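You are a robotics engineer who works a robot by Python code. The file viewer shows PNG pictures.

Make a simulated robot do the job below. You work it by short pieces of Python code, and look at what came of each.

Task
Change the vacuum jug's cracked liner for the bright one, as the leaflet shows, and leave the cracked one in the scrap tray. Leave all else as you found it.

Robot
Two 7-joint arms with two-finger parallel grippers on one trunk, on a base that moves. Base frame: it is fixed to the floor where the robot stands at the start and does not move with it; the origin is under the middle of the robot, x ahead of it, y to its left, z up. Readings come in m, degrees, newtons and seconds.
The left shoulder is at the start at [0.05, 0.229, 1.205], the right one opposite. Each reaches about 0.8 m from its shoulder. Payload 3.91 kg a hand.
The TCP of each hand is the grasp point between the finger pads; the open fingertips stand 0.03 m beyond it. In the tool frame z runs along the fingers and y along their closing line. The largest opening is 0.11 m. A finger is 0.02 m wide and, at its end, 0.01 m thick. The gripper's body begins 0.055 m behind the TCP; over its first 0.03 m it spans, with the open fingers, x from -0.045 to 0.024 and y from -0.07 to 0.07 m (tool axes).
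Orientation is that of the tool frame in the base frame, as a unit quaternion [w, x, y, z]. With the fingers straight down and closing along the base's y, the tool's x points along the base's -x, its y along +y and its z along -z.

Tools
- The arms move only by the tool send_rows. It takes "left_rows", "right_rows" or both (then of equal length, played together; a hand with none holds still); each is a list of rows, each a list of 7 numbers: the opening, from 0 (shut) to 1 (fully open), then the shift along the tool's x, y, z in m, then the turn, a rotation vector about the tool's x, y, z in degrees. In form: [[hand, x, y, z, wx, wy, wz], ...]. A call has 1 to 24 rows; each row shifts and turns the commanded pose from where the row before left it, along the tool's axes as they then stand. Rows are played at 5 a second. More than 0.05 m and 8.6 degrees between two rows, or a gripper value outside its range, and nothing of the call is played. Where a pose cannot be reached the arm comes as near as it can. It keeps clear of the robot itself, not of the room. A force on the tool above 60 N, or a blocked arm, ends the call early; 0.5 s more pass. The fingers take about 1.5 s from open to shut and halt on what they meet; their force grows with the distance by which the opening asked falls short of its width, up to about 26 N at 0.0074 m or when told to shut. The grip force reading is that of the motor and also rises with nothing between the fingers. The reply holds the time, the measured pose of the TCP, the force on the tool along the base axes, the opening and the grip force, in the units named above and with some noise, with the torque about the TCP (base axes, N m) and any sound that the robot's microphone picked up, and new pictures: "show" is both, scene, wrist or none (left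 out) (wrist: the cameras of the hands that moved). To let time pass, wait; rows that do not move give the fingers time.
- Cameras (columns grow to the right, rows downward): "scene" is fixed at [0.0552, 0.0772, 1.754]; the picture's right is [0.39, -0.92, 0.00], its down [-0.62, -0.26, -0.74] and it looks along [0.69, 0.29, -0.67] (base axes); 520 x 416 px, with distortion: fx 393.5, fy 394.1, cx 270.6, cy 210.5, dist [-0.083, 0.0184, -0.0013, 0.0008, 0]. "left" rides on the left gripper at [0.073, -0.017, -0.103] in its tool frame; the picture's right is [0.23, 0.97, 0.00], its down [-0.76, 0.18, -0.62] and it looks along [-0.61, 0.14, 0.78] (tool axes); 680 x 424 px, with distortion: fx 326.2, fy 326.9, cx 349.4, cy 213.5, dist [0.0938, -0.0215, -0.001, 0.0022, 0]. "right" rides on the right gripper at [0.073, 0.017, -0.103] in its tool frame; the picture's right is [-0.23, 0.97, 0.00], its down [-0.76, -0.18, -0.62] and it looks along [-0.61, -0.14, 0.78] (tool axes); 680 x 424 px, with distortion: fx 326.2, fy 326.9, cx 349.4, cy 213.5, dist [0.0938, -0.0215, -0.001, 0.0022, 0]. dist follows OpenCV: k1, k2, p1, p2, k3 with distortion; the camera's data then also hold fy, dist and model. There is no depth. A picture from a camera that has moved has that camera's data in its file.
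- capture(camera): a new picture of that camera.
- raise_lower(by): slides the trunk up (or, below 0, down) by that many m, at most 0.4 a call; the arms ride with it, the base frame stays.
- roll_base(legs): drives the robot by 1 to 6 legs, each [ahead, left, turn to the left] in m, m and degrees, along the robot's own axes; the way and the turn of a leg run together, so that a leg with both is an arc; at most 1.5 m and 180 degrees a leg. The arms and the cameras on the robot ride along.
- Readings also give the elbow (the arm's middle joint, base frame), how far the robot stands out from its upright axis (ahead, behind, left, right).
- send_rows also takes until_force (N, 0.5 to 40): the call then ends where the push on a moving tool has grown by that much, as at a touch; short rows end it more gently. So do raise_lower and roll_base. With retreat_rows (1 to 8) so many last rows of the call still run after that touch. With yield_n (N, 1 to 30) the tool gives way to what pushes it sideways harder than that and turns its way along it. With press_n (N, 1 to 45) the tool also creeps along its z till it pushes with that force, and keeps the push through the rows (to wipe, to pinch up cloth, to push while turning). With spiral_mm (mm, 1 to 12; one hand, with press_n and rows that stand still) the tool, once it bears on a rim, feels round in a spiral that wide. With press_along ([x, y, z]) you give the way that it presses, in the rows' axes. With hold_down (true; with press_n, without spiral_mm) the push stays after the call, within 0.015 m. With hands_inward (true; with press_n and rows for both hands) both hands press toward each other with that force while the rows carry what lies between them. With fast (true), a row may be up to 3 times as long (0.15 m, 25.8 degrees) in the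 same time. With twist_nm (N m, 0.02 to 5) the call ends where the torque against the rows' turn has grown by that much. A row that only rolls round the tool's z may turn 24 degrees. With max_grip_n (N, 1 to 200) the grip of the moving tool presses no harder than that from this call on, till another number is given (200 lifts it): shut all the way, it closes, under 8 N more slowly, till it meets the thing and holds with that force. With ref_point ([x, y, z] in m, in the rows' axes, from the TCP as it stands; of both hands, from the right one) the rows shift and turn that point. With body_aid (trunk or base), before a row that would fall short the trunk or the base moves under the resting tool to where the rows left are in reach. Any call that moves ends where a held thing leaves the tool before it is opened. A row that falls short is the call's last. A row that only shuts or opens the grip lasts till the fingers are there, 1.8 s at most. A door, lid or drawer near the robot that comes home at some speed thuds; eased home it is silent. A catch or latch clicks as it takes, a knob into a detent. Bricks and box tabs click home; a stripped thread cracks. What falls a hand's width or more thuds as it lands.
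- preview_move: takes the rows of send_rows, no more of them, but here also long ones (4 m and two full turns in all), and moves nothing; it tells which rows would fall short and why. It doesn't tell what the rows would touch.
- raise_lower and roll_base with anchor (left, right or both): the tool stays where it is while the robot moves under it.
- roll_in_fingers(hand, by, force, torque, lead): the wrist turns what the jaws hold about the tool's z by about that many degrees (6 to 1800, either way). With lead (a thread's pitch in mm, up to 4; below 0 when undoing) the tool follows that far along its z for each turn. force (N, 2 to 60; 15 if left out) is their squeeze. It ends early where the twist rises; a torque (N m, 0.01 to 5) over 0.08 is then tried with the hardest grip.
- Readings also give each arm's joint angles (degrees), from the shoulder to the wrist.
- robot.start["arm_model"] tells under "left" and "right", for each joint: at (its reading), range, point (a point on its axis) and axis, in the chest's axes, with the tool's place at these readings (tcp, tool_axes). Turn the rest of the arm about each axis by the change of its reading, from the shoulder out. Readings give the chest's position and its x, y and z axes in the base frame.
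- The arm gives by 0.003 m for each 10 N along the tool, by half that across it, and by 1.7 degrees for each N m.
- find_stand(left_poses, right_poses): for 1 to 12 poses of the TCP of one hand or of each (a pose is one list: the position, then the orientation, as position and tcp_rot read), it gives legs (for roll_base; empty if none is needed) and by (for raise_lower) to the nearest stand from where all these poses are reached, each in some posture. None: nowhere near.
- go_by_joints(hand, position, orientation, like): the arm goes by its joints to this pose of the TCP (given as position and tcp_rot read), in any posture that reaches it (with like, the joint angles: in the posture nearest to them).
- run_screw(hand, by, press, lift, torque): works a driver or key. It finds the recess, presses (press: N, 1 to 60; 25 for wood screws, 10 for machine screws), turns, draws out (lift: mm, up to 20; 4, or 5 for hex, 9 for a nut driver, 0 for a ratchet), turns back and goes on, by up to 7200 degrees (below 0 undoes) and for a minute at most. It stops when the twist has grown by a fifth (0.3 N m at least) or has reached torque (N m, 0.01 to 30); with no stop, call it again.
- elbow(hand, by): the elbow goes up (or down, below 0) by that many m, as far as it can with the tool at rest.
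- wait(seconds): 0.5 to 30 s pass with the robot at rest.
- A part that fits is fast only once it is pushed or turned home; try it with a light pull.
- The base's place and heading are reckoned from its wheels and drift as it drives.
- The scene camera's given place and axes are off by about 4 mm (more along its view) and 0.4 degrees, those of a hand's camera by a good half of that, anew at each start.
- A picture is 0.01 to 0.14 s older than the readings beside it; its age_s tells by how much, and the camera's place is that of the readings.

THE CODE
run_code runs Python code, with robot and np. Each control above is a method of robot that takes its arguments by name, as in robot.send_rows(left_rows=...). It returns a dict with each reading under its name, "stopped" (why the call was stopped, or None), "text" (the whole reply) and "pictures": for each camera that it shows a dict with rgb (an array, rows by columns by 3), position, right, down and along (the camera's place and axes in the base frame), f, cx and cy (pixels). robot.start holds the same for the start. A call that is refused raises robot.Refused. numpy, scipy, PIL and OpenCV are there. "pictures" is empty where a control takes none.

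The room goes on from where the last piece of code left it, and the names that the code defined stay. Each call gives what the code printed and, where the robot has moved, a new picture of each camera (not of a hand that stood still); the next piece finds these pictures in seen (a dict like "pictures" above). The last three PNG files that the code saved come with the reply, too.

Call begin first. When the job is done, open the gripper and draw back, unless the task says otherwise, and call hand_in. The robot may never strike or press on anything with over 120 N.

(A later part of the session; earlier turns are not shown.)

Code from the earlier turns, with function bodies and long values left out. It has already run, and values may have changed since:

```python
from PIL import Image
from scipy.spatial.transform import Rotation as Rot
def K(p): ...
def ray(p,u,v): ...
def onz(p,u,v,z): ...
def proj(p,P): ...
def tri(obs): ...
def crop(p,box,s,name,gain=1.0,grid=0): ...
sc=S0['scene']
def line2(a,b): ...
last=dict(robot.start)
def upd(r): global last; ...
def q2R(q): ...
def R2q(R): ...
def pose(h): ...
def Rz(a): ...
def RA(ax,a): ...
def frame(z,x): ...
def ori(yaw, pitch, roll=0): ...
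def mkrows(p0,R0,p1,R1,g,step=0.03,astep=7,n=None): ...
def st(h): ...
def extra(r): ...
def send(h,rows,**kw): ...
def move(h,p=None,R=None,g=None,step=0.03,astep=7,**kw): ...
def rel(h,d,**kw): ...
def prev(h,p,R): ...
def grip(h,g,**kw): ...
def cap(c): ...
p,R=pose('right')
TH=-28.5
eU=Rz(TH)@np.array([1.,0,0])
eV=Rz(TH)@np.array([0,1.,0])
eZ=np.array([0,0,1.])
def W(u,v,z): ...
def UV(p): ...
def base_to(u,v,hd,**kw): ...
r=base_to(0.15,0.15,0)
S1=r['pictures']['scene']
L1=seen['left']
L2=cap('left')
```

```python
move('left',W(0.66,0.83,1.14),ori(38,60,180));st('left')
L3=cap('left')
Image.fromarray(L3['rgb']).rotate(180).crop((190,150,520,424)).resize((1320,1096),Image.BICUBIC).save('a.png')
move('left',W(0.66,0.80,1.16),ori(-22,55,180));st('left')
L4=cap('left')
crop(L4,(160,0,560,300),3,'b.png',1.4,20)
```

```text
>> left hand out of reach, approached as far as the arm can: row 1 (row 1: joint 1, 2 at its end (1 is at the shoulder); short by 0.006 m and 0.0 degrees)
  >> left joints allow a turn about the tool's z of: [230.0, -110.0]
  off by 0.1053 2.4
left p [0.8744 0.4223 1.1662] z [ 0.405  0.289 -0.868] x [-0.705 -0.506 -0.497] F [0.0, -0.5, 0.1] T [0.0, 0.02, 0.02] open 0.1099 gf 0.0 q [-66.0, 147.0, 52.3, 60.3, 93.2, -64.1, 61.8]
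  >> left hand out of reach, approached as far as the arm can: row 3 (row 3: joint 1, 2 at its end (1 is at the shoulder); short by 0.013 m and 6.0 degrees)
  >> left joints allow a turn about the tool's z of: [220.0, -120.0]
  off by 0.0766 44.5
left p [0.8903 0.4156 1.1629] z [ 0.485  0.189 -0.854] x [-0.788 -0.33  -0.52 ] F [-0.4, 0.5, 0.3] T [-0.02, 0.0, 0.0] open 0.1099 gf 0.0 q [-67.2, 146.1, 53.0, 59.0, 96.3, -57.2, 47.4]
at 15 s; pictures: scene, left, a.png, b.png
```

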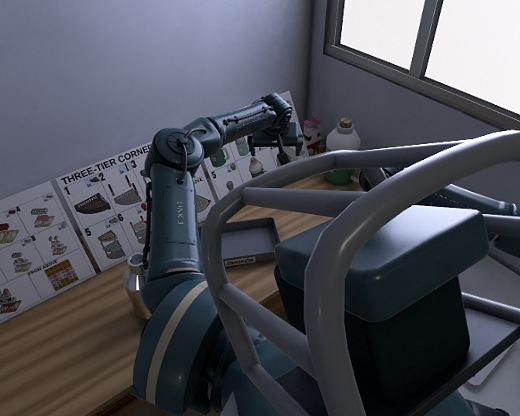

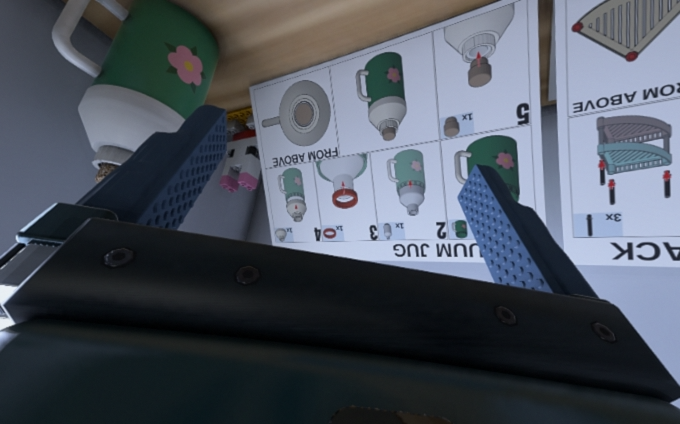

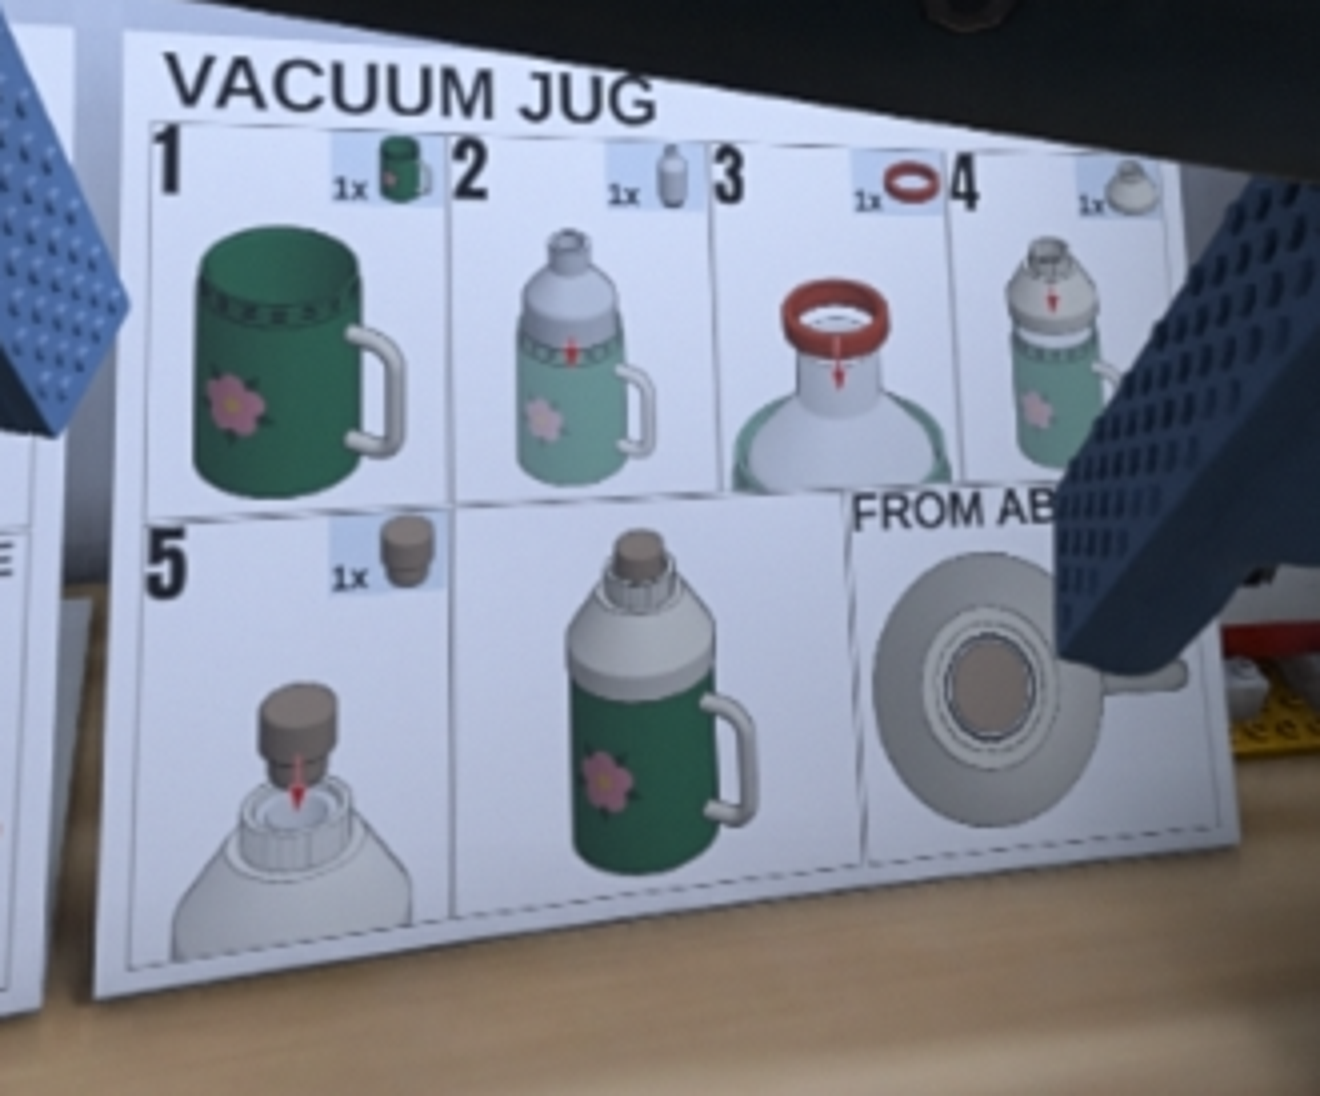

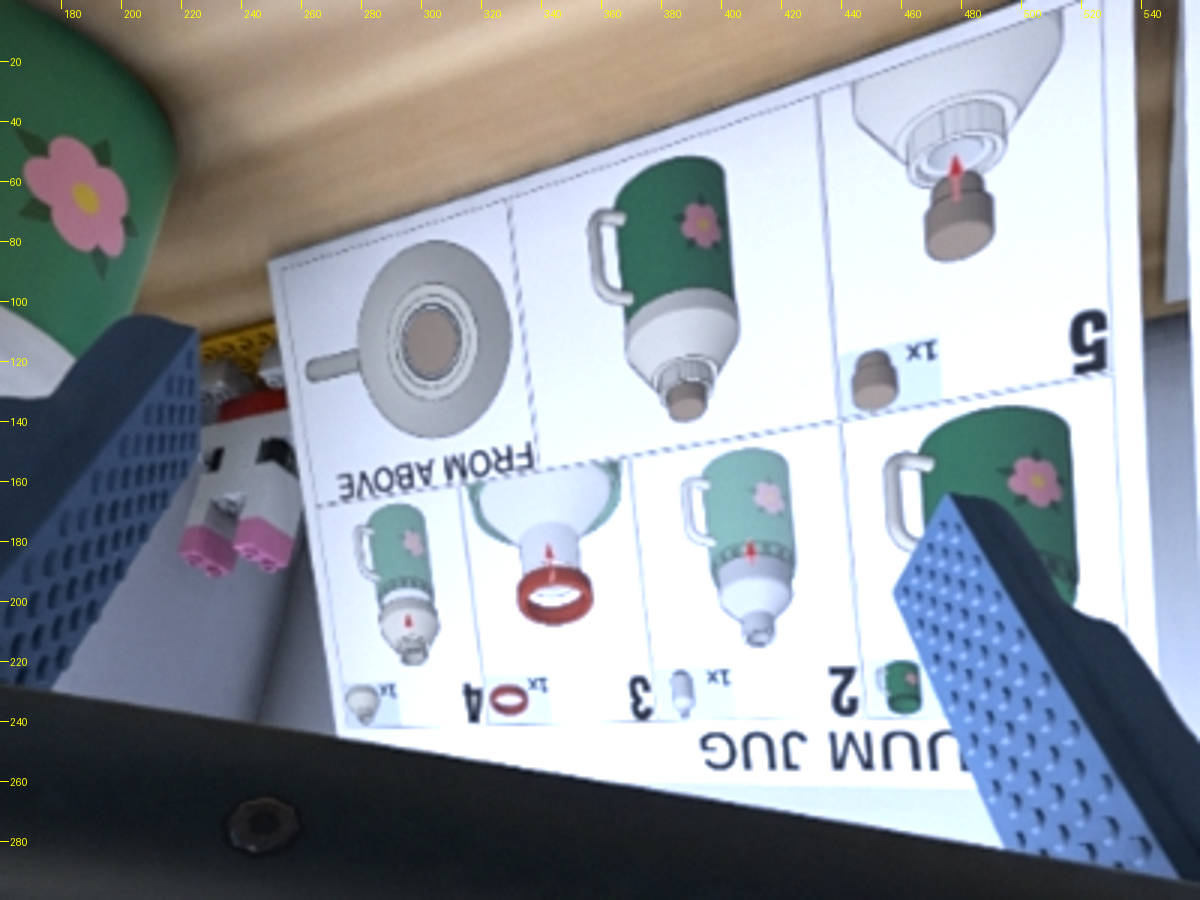

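```python
from scipy.optimize import least_squares
AM=robot.start['arm_model']
def fk_local(h,q):
    m=AM[h];R=np.eye(3);t=np.zeros(3);pts=[]
    for i in range(7):
        a=np.array(m['axis'][i]);a=a/np.linalg.norm(a);p=np.array(m['point'][i])
        pts.append(R@p+t)
        Ri=Rot.from_rotvec(a*np.radians(q[i]-m['at'][i])).as_matrix()
        t=t+R@(p-Ri@p);R=R@Ri
    return R@np.array(m['tcp'])+t,R@np.array(m['tool_axes']).T,pts
def chest(): return np.array(last['chest position']),np.array(last['chest axes']).T
def fk(h,q,ch=None):
    c,C=ch or chest();p,R,pts=fk_local(h,q);return c+C@p,C@R,[c+C@x for x in pts]
p,R,pts=fk('left',last['left_joint angles']);print(p,pose('left')[0],np.degrees(Rot.from_matrix(R.T@pose('left')[1]).magnitude()),pts[3],last['left_elbow'])
def chest_at(u,v,hd,z): return W(u,v,z),Rz(hd)
def ik(h,p,R,q0=None,ch=None,elbow_w=0,pref=None,margin=3):
    rg=np.array(AM[h]['range']);lo,hi=rg[:,0]+margin,rg[:,1]-margin
    q0=np.clip(np.array(q0 if q0 is not None else last[h+'_joint angles'],float),lo+.1,hi-.1)
    pref=q0 if pref is None else np.array(pref,float)
    def f(q):
        pp,RR,pts=fk(h,q,ch)
        return np.r_[(pp-p)*1000,np.degrees(Rot.from_matrix(RR.T@R).as_rotvec())*3,(q-pref)*0.003]
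    s=least_squares(f,q0,bounds=(lo,hi),max_nfev=60)
    pp,RR,pts=fk(h,s.x,ch)
    return s.x,np.linalg.norm(pp-p),np.degrees(Rot.from_matrix(RR.T@R).magnitude()),pts[3]
def iks(h,p,R,ch=None,n=14,show=True):
    rng=np.random.default_rng(0);rg=np.array(AM[h]['range']);out=[]
    for i in range(n):
        q0=rg[:,0]+(rg[:,1]-rg[:,0])*(0.15+0.7*rng.random(7))
        q,e,a,el=ik(h,p,R,q0,ch,pref=rg.mean(1))
        if e<0.002 and a<1 and not any(np.abs(q-o[0]).max()<8 for o in out): out.append((q,np.minimum(q-rg[:,0],rg[:,1]-q).min(),UV(el)))
    out.sort(key=lambda o:-o[1])
    if show:
        for o in out: print('  ',o[0].round(0),'margin',round(o[1]),'elbow',o[2].round(3))
        if not out: print('   none')
    return out
for h in ('left','right'):
    p,R,pts=fk_local(h,[0,0,0,0,0,0,0]);print(h,p,R,np.array(pts))
crop(L4,(0,0,280,230),4,'a.png',1.5,20)
crop(sc,(300,100,380,200),10,'b.png',1.6,10)
```

```text
[0.8893 0.4153 1.163 ] [0.8903 0.4156 1.1629] 0.13194701897260103 [0.5074 0.4475 1.3647] [0.5064, 0.4468, 1.3632]
left [ 0.0498  0.2289 -0.8   ] [[-1.      0.     -0.0001]
 [ 0.      1.     -0.    ]
 [ 0.0001 -0.     -1.    ]] [[ 0.05    0.1646  0.    ]
 [ 0.05    0.229   0.    ]
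 [ 0.05    0.229  -0.093 ]
 [ 0.07    0.229  -0.31  ]
 [ 0.0499  0.2289 -0.406 ]
 [ 0.0498  0.2289 -0.61  ]
 [ 0.0498  0.2289 -0.665 ]]
right [ 0.0501 -0.2292 -0.8   ] [[-1.     -0.      0.0002]
 [-0.      1.     -0.0003]
 [-0.0002 -0.0003 -1.    ]] [[ 0.05   -0.1646  0.    ]
 [ 0.05   -0.229   0.    ]
 [ 0.05   -0.229  -0.093 ]
 [ 0.07   -0.229  -0.31  ]
 [ 0.0499 -0.229  -0.4059]
 [ 0.0499 -0.2292 -0.61  ]
 [ 0.05   -0.2292 -0.665 ]]
at 15 s; pictures: a.png, b.png
```

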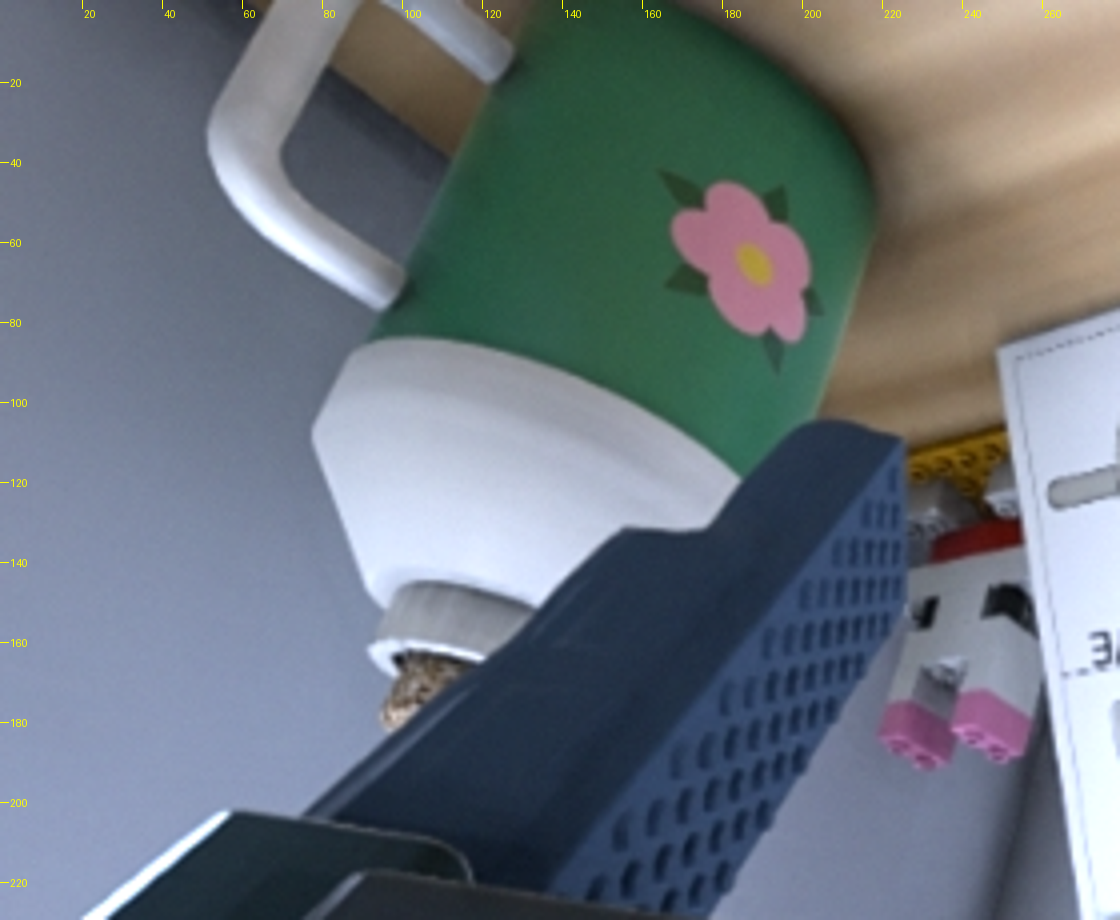

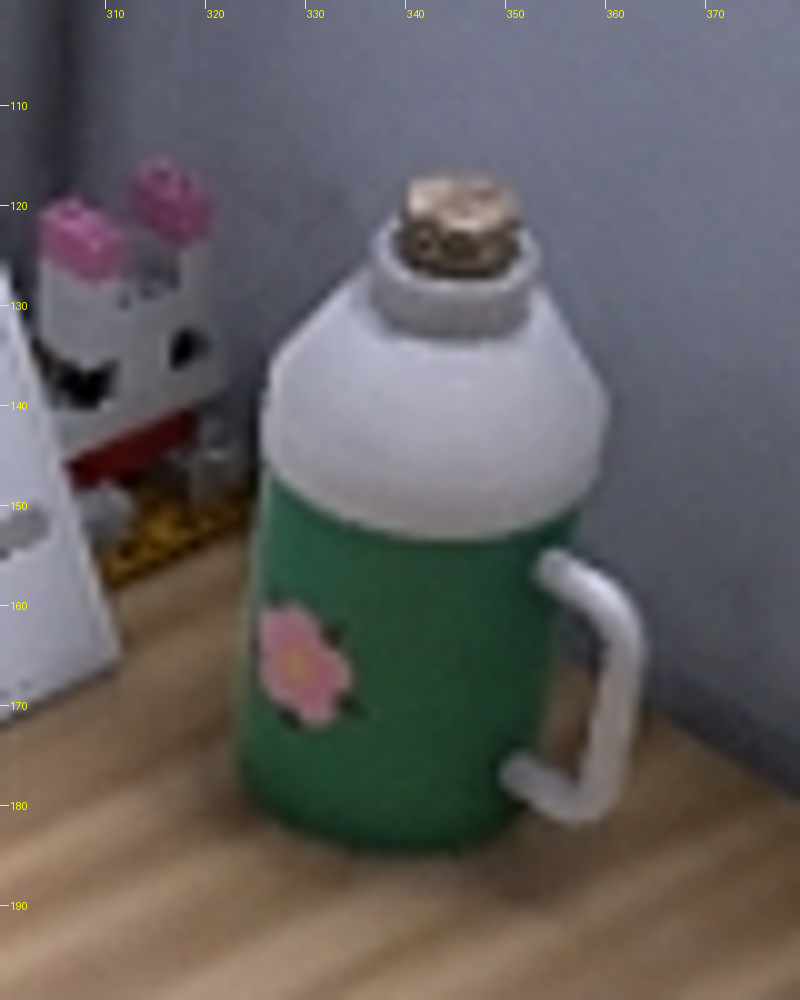

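```python
for n,a,b in [('flower',(329.3,165.8),(188,65.5)),('handle top root',(355,156),(98.5,71)),('handle bot root',(351.3,176.8),(125.5,15)),('handle top corner',(362,161.5),(61,37))]:
    X,e=tri([(sc,*a),(L4,*b)]);print(n,UV(X),e)
from PIL import ImageDraw
def circ(c,r,n=48,R=np.eye(3)):
    t=np.linspace(0,2*np.pi,n+1);return np.array(c)+(R@np.stack([r*np.cos(t),r*np.sin(t),0*t])).T
def overlay(p,box,s,name,curves,gain=1.4,pts=()):
    a=np.clip(p['rgb'].astype(float)*gain,0,255).astype(np.uint8)
    im=Image.fromarray(a).crop(box).resize((int((box[2]-box[0])*s),int((box[3]-box[1])*s)),Image.BICUBIC);d=ImageDraw.Draw(im)
    cols=[(255,0,0),(255,255,0),(0,255,255),(255,0,255),(0,255,0),(255,128,0),(80,80,255)]
    for i,c in enumerate(curves):
        uv=(proj(p,c)+0.5-np.array(box[:2]))*s
        d.line([tuple(x) for x in uv],fill=cols[i%7],width=1)
    for P in pts:
        x,y=((proj(p,P)+0.5-np.array(box[:2]))*s)[0];d.line([(x-6,y),(x+6,y)],fill=(255,0,0));d.line([(x,y-6),(x,y+6)],fill=(255,0,0))
    im.save(name)
def fit_circle(obs,x0,fix={}):
    # horizontal circle: x,y,z,r (base frame) from edge points [(pic,[(u,v)..])]
    idx=[i for i in range(4) if i not in fix]
    def full(y):
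        x=np.zeros(4);x[idx]=y
        for k,v in fix.items(): x[k]=v
        return x
    def f(y):
        x=full(y);res=[]
        for p,uvs in obs:
            c=proj(p,circ(x[:3],x[3],720))
            for uv in uvs:
                dd=np.linalg.norm(c-np.array(uv),axis=1);i=min(int(dd.argmin()),719);t=c[i+1]-c[i];t/=np.linalg.norm(t)
                e=np.array(uv)-c[i];res.append(e[0]*t[1]-e[1]*t[0])
        return np.array(res)
    s=least_squares(f,np.array(x0,float)[idx],x_scale=0.01,diff_step=1e-4);return full(s.x),np.sqrt(np.mean(s.fun**2))
x,e=fit_circle([(sc,[(326.8,147),(331,150.5),(338,152.7),(346,153.3),(354,152),(358.5,149)]),(L4,[(88,87),(98,84),(115,85),(140,92),(165,105),(184,119)])],[*W(0.98,0.875,0.98),0.06]);print(UV(x[:3]),x[3],e)
c=x[:3].copy()
cur=[circ(c,x[3])]+[circ([c[0],c[1],z],r) for z,r in [(0.84,0.057),(1.005,0.061),(1.05,0.028),(1.07,0.028),(1.09,0.02)]]
overlay(sc,(300,100,380,200),10,'a.png',cur,1.6);overlay(L4,(0,0,280,230),4,'b.png',cur);overlay(L2,(0,0,280,230),4,'c.png',cur)
```

```text
flower [0.9183 0.8794 0.9042] [0.0054, 0.0054]
handle top root [0.9893 0.8234 0.9464] [0.0059, 0.0059]
handle bot root [0.9799 0.8193 0.8598] [0.0058, 0.0058]
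handle top corner [0.9766 0.7805 0.9478] [0.0089, 0.0089]
[0.9796 0.8787 0.9687] 0.059958519260089015 1.3929418155855902
at 15 s; pictures: a.png, b.png, c.png
```

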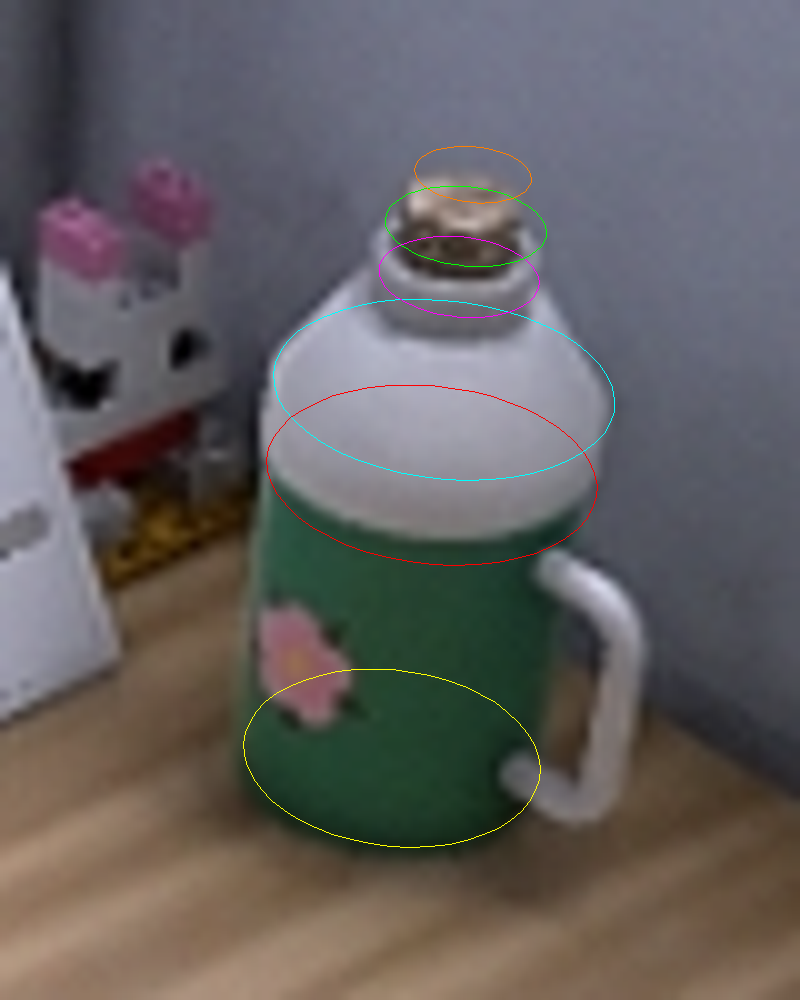

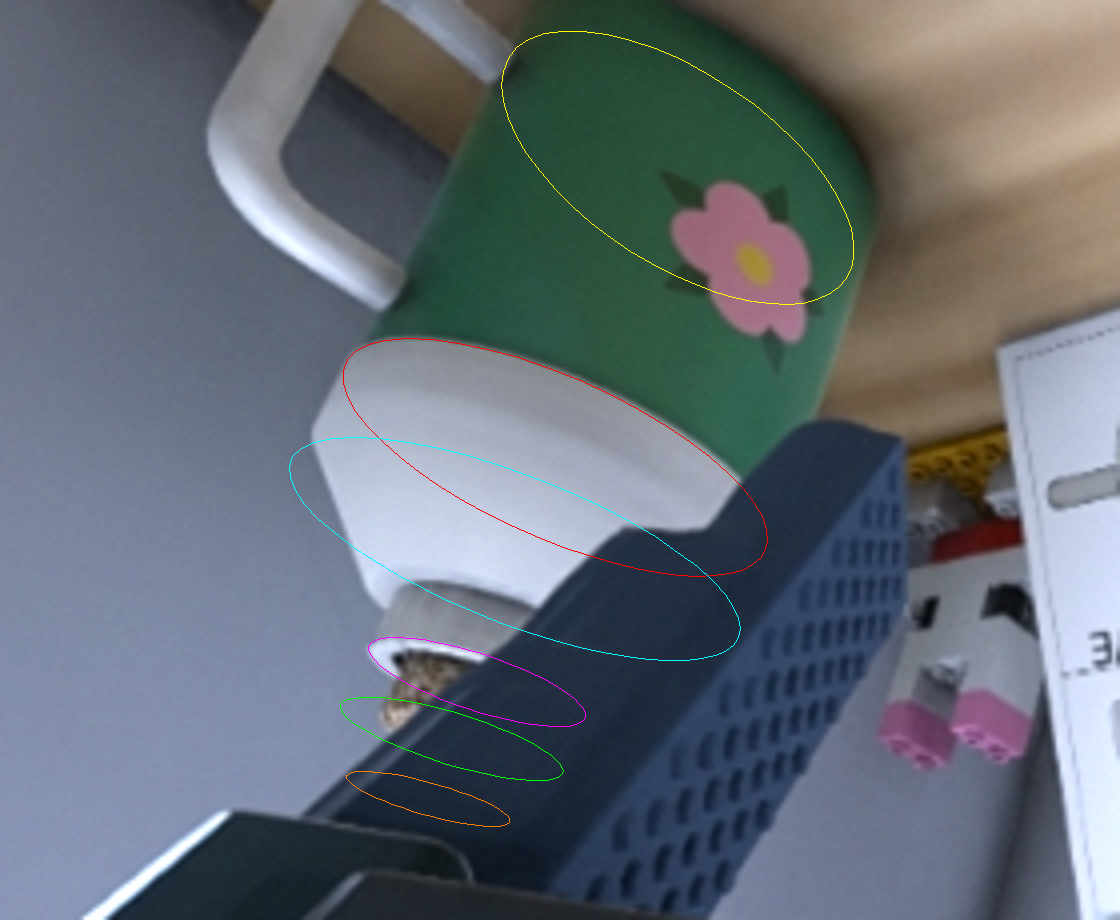

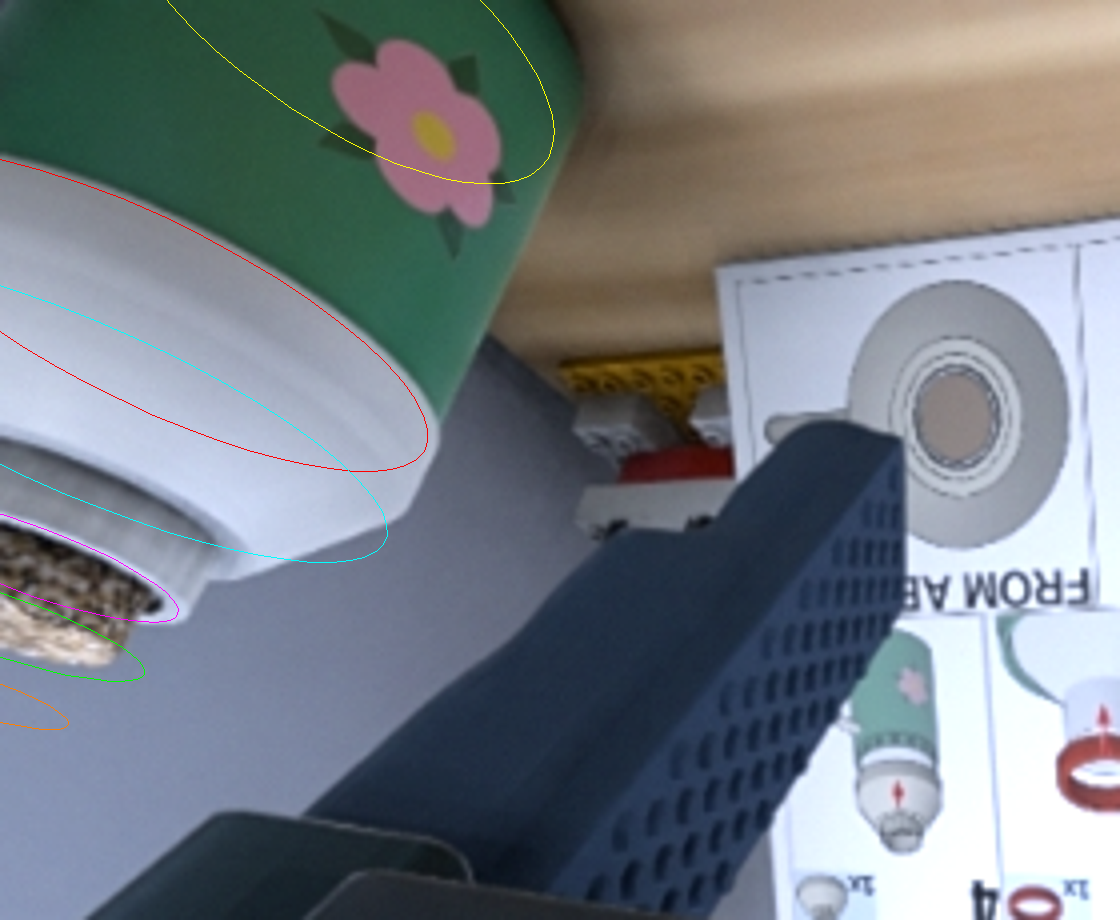

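```python
def O(yawroom,pitch,roll=0): return ori(yawroom+TH,pitch,roll)
print('tray',[UV(onz(sc,*uv,0.87)).round(3) for uv in [(194,227),(273,218),(282,250),(196,263)]])
for cz in (1.15,1.28):
    ch=chest_at(0.27,0.27,61.5,cz)
    for pitch in (15,25):
        print('fetch',cz,pitch);iks('right',W(0.975,0.872,1.04),O(49,pitch),ch,n=5)
ch=chest_at(0.08,0.27,61.5,1.28)
for z in (1.04,1.22):
    print('top',z);iks('right',W(0.0,0.74,z),O(90,90,180),ch,n=8)
print('handle');iks('left',W(-0.07,0.67,0.91),O(45,15),ch,n=8)
```

```text
tray [array([0.384, 0.951, 0.87 ]), array([0.609, 0.825, 0.87 ]), array([0.541, 0.698, 0.87 ]), array([0.311, 0.816, 0.87 ])]
fetch 1.15 15
   [  42.   48.   -1.   60.    8.  -38. -151.] margin 21 elbow [0.731 0.472 1.009]
   [ 92.  12. 105.  60. 161.  29. -88.] margin 3 elbow [0.584 0.619 1.153]
   [  98.   68. -116.   60. -161.   29.   91.] margin 3 elbow [0.78  0.451 1.16 ]
fetch 1.15 25
   [  49.   48.   -2.   56.   14.  -49. -161.] margin 11 elbow [0.729 0.489 1.027]
   [  54.   60.  -29.   56. -153.   44.   35.] margin 11 elbow [0.761 0.464 1.067]
   [ 68.  18.  59.  56. 157.  46. -29.] margin 7 elbow [0.611 0.592 1.05 ]
   [ -61.  122.   25.   56. -129.   21.   85.] margin 5 elbow [0.758 0.477 1.218]
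fetch 1.28 15
   [  36.   43.   -2.   46.   -8.  -20. -135.] margin 37 elbow [0.709 0.471 1.108]
fetch 1.28 25
   [  41.   42.    1.   45.    9.  -31. -157.] margin 15 elbow [0.707 0.485 1.118]
   [ 66.  17.  84.  45. 161.  27. -52.] margin 3 elbow [0.608 0.587 1.165]
   [  49.   56.  -44.   45. -161.   27.   55.] margin 3 elbow [0.749 0.468 1.171]
top 1.04
   [  89.   -2.  -99.   70.  -88.   82. -108.] margin 21 elbow [0.276 0.629 1.272]
   [ 72.  -4. -74.  70.  67. -99.  69.] margin 16 elbow [0.271 0.615 1.19 ]
top 1.22
   [ 106.   -3.  -88.   64.  -76.   98. -111.] margin 17 elbow [0.27  0.616 1.365]
   [  96.   -5.  -72.   65.   88. -108.   70.] margin 7 elbow [0.262 0.625 1.317]
handle
   [  19.   59.  -70.  108. -101.  -16.  -34.] margin 36 elbow [-0.404  0.383  1.114]
   [-19.  17.  -4. 108. -96.  38. -75.] margin 36 elbow [-0.241  0.244  0.993]
   [-12.  40. -26. 108. -74.  13. -79.] margin 36 elbow [-0.343  0.288  1.039]
   [ -8.  45. -33. 108. -57.   8. -93.] margin 36 elbow [-0.362  0.306  1.055]
   [ -19.    9.    2.  108. -101.   46.  -76.] margin 32 elbow [-0.2    0.241  0.984]
   [ -16.   -8.   16.  108. -110.   63.  -82.] margin 15 elbow [-0.112  0.253  0.979]
at 15 s; pictures: none, as the robot has not moved
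```

```python
move('left',W(0.45,0.72,1.20),ori(30,65,180));st('left')
r=upd(robot.elbow(hand='left',by=-0.15));extra(r);st('left');print(UV(last['left_elbow']))
c,C=chest()
move('left',c+C@np.array([0.33,0.33,-0.07]),ori(0,90,180));st('left');print(UV(last['left_elbow']))
```

```text
>> left joints allow a turn about the tool's z of: [240.0, -100.0]
left p [0.7394 0.417  1.2013] z [ 0.366  0.21  -0.907] x [-0.782 -0.458 -0.422] F [0.1, -0.8, -0.2] T [-0.03, 0.02, -0.01] open 0.1099 gf 0.1 q [-44.2, 128.2, 45.4, 97.3, 92.2, -71.2, 68.8]
  >> left hand out of reach, approached as far as the arm can: row 1
left p [0.7395 0.4175 1.2008] z [ 0.365  0.212 -0.906] x [-0.782 -0.457 -0.423] F [0.4, 0.1, 0.5] T [-0.02, 0.01, 0.01] open 0.1099 gf 0.1 q [-63.5, 121.6, 73.1, 97.1, 81.2, -84.6, 67.8]
[0.1107 0.6765 1.3448]
  >> left joints allow a turn about the tool's z of: [220.0, -120.0]
left p [0.5364 0.3892 1.2024] z [ 0.008 -0.002 -1.   ] x [-1.     0.006 -0.008] F [0.1, -0.3, 0.5] T [0.0, -0.01, -0.01] open 0.1099 gf 0.0 q [-38.1, 102.6, 58.7, 124.5, 109.5, -100.1, 45.6]
[-0.0005  0.6727  1.328 ]
at 19 s; pictures: scene, left
```

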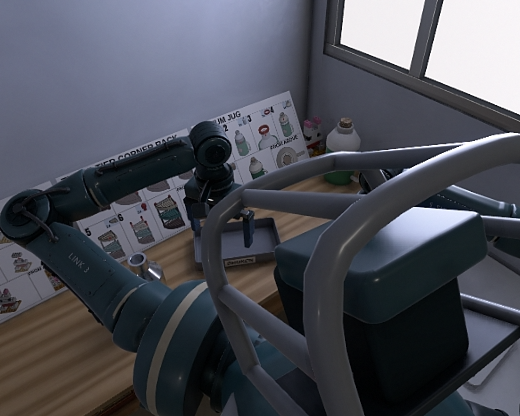

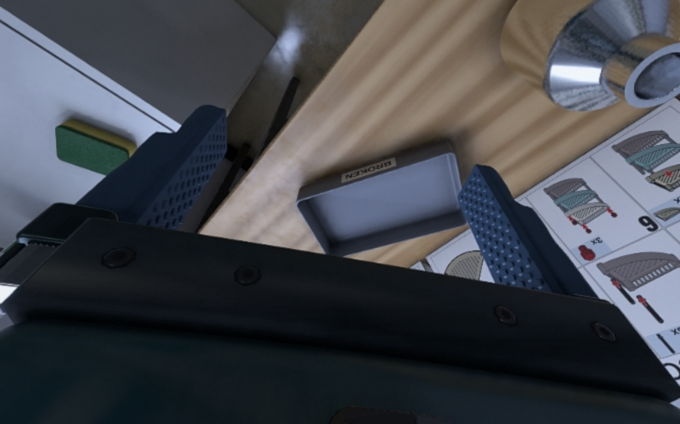

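```python
r=base_to(0.15,0.15,61.5)
st('left');st('right');print(UV(pose('left')[0]),UV(pose('right')[0]))
iks('left',W(-0.10,0.56,1.17),O(70,25),n=8)
print()
iks('right',W(0.50,0.56,1.17),O(70,25),n=8)
```

```text
base [0.1515 0.1496 0.    ] 60.1 stopped None dt 2.8999999999999986 [0.513, 0.295, 0.594, 0.295]
left p [0.0849 0.509  1.2022] z [-0.001 -0.003 -1.   ] x [-0.5   -0.866  0.003] F [-0.9, 0.0, -0.5] T [0.0, 0.01, 0.02] open 0.1099 gf 0.0 q [-38.2, 102.9, 58.7, 124.1, 109.8, -100.2, 45.6]
right p [0.3647 0.4451 1.1598] z [-0.004  0.002 -1.   ] x [0.496 0.868 0.   ] F [-0.1, 0.0, 0.7] T [0.0, 0.01, 0.0] open 0.1099 gf 0.0 q [98.0, 5.5, -84.9, 87.8, -82.3, 95.9, 83.1]
[-0.1683  0.4878  1.2022] [0.1081 0.5652 1.1598]
   none

   none
at 22 s; pictures: scene, right, left
```

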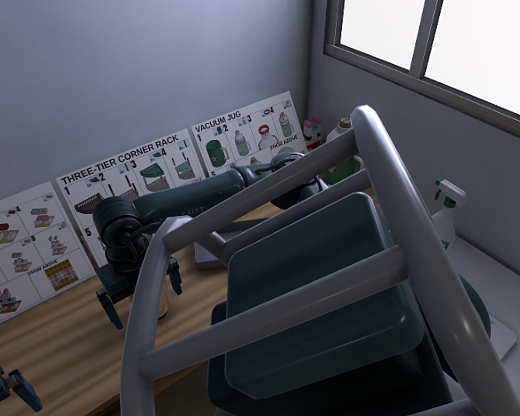

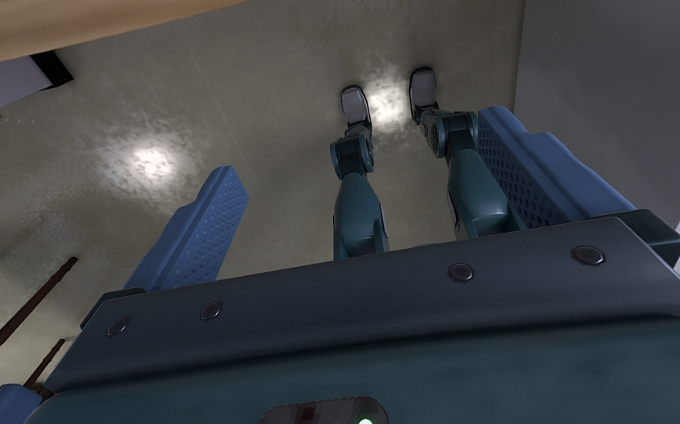

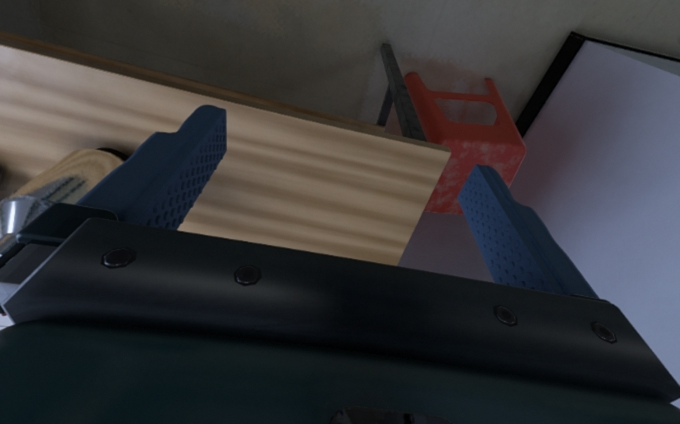

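```python
L5=seen['left']
print('table left corner',UV(onz(L5,451,153,0.83)),UV(onz(L5,400,264,0.83)),'wall',UV(onz(L5,572,33,0)))
prev('right',W(0.62,0.62,1.17),O(65,30))
iks('left',W(-0.2,0.66,1.12),O(70,25),n=8)
prev('left',W(-0.2,0.66,1.12),O(70,25))
```

```text
table left corner [-0.3637  0.6315  0.83  ] [-0.3615  0.8968  0.83  ] wall [-0.9465  0.5094  0.    ]
every row is in reach
   [  14.   91.  -29.  117.   50.  -15. -143.] margin 27 elbow [-0.383  0.233  1.27 ]
   [  21.   90.  -36.  117. -130.   15.   37.] margin 27 elbow [-0.383  0.233  1.269]
   [  -7.   67.    8.  117. -116.   36.    6.] margin 27 elbow [-0.36   0.219  1.153]
   [ -22.   88.    9.  117.   54.  -17. -149.] margin 23 elbow [-0.383  0.23   1.258]
   [  22.    6.   36.  117. -138.   92.  -37.] margin 23 elbow [-0.112  0.337  0.993]
every row is in reach
at 22 s; pictures: scene
```

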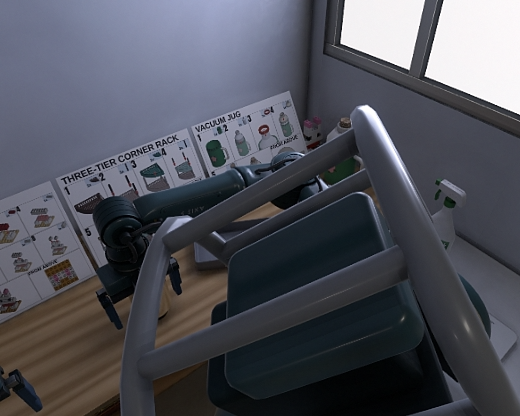

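```python
move('right',W(0.62,0.62,1.17),O(65,30));st('right');print(UV(last['right_elbow']))
def gbj(h,p,R,like=None):
    kw={} if like is None else {'like':[float(x) for x in like]}
    r=upd(robot.go_by_joints(hand=h,position=[float(x) for x in p],orientation=R2q(R),**kw));extra(r);print('stopped',r['stopped']);return r
gbj('left',W(-0.2,0.66,1.12),O(70,25),[-7,67,8,117,-116,36,6]);st('left');print(UV(last['left_elbow']))
```

```text
>> right joints allow a turn about the tool's z of: [90.0, -240.0]
right p [0.8405 0.2474 1.1714] z [ 0.7    0.511 -0.499] x [0.402 0.295 0.867] F [0.0, 0.2, -0.2] T [-0.01, -0.01, 0.01] open 0.1099 gf 0.0 q [93.2, 90.5, -94.8, 124.2, -147.2, 61.6, 73.6]
[0.6927 0.208  1.2688]
Traceback (most recent call last):
  File "code17", line 6, in <module>
    gbj('left',W(-0.2,0.66,1.12),O(70,25),[-7,67,8,117,-116,36,6]);st('left');print(UV(last['left_elbow']))
    ~~~^^^^^^^^^^^^^^^^^^^^^^^^^^^^^^^^^^^^^^^^^^^^^^^^^^^^^^^^^^^
  File "code17", line 5, in gbj
    r=upd(robot.go_by_joints(hand=h,position=[float(x) for x in p],orientation=R2q(R),**kw));extra(r);print('stopped',r['stopped']);return r
          ~~~~~~~~~~~~~~~~~~^^^^^^^^^^^^^^^^^^^^^^^^^^^^^^^^^^^^^^^^^^^^^^^^^^^^^^^^^^^^^^^
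Refused: it found no way there; nothing moved
at 26 s; pictures: scene, right
```

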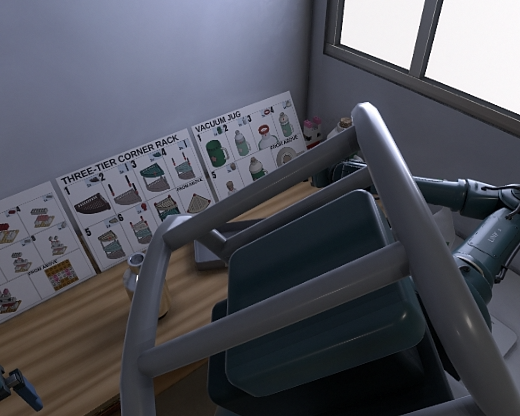

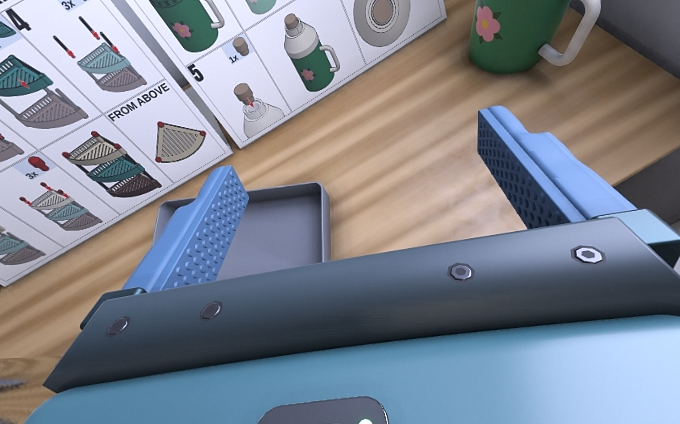

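```python
R1=seen['right']
move('left',W(-0.2,0.66,1.16),O(70,20,180));st('left');print(UV(last['left_elbow']))
try:
    gbj('left',W(-0.2,0.66,1.14),O(70,20),[-7,67,8,117,-116,36,6])
except robot.Refused as e: print(e)
st('left');print(UV(last['left_elbow']))
```

```text
>> left joints allow a turn about the tool's z of: [200.0, -320.0]
left p [0.1373 0.6749 1.1616] z [ 0.705  0.624 -0.338] x [-0.253 -0.224 -0.941] F [-0.4, -0.4, 0.3] T [0.0, 0.02, -0.02] open 0.1099 gf 0.1 q [-44.9, 85.5, 37.4, 119.0, 57.2, -16.4, 28.0]
[-0.3834  0.2167  1.2543]
stopped None
left p [0.14   0.6757 1.1396] z [ 0.705  0.621 -0.341] x [0.256 0.225 0.94 ] F [0.4, -0.6, -0.1] T [0.02, -0.01, -0.02] open 0.1099 gf 0.1 q [-13.2, 72.4, 11.2, 118.2, -116.8, 26.2, 11.0]
[-0.3705  0.2148  1.179 ]
at 34 s; pictures: scene, left
```

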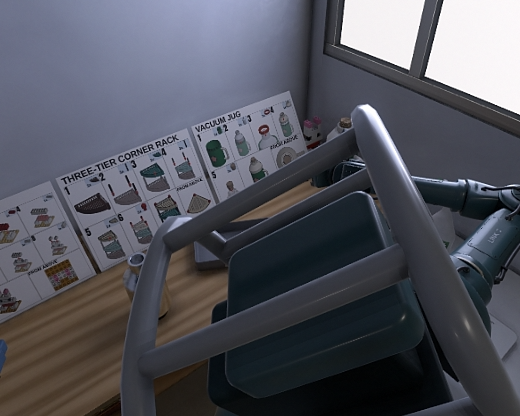

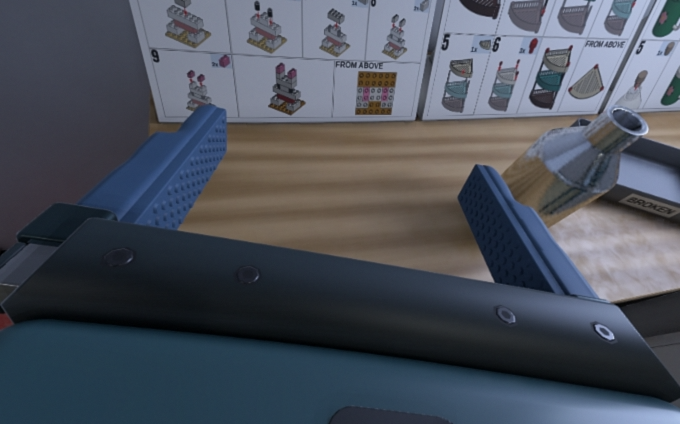

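```python
L6=seen['left']
r=base_to(0.255,0.265,61.5)
st('right')
move('right',W(0.80,0.68,1.12),O(49,12));st('right');print(UV(last['right_elbow']))
R2=cap('right')
crop(R2,(180,0,560,280),3,'a.png',1.2,20)
```

```text
base [0.2557 0.2678 0.    ] 61.5 stopped None dt 2.0 [0.55, 0.295, 0.594, 0.6]
right p [0.9822 0.3144 1.1716] z [ 0.689  0.528 -0.497] x [0.394 0.303 0.868] F [0.6, -0.9, -0.9] T [0.02, 0.01, 0.01] open 0.1099 gf 0.2 q [93.4, 90.5, -94.6, 124.2, -146.8, 61.9, 73.3]
  >> right hand out of reach, approached as far as the arm can: row 3 (row 3: joint 5 at its end (1 is at the shoulder); short by 0.024 m and 5.0 degrees)
  >> right joints allow a turn about the tool's z of: [90.0, -260.0]
  off by 0.0726 15.0
right p [0.9989 0.2751 1.1506] z [ 0.793  0.468 -0.39 ] x [0.327 0.212 0.921] F [0.5, 0.3, 0.8] T [0.0, 0.01, 0.02] open 0.1099 gf 0.0 q [88.5, 95.5, -98.6, 127.0, -164.4, 61.7, 86.2]
[0.7966 0.3081 1.2686]
at 37 s; pictures: scene, right, left, a.png
```

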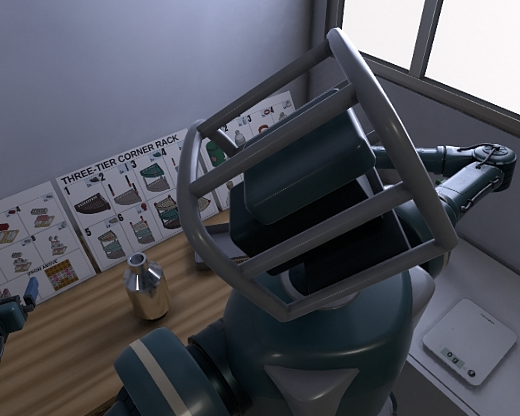

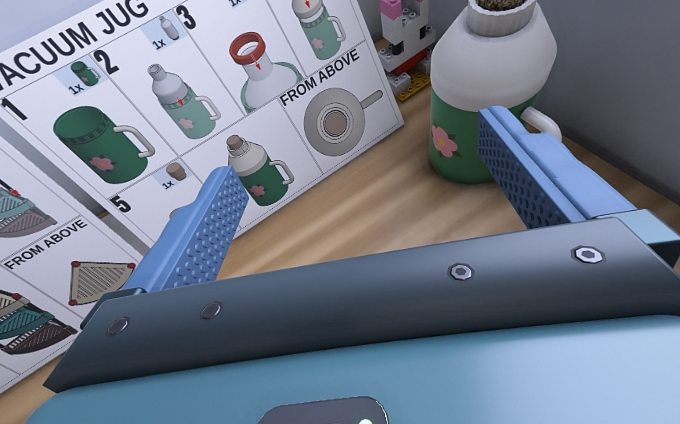

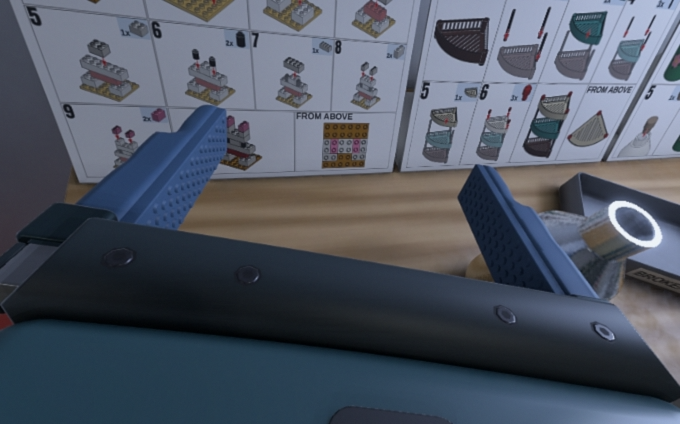

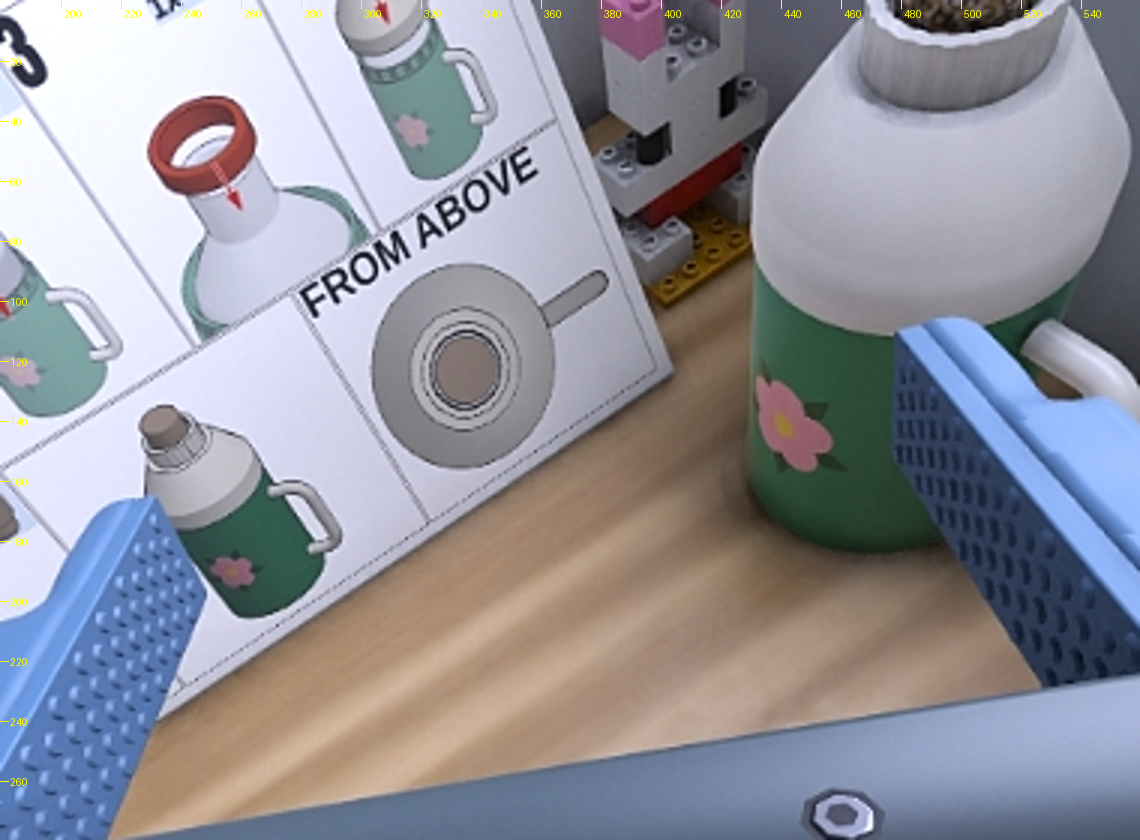

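```python
r=upd(robot.elbow(hand='right',by=-0.08));extra(r);st('right');print(UV(last['right_elbow']))
move('right',W(0.85,0.73,1.11),O(49,20));st('right');print(UV(last['right_elbow']))
R3=cap('right')
crop(R3,(220,0,560,280),3,'a.png',1.2,20)
```

```text
>> right hand out of reach, approached as far as the arm can: row 1
right p [0.9989 0.2754 1.1503] z [ 0.793  0.467 -0.39 ] x [0.328 0.212 0.92 ] F [-0.1, -0.5, -0.8] T [0.0, 0.05, 0.01] open 0.1099 gf 0.1 q [137.6, 99.5, -142.8, 127.0, -163.4, 64.1, 77.4]
[0.794  0.3008 1.2277]
  >> right hand out of reach, approached as far as the arm can: row 1 (row 1: joint 3, 5 at its end (1 is at the shoulder); short by 0.01 m and 1.0 degrees)
  >> right joints allow a turn about the tool's z of: [90.0, -250.0]
  off by 0.0929 9.4
right p [1.0165 0.2694 1.1461] z [ 0.803  0.446 -0.395] x [0.34  0.202 0.919] F [1.2, 0.7, -0.7] T [-0.01, 0.0, -0.01] open 0.1099 gf 0.1 q [141.3, 100.8, -146.4, 124.1, -163.8, 62.7, 76.5]
[0.7916 0.302  1.2249]
at 39 s; pictures: scene, right, a.png
```

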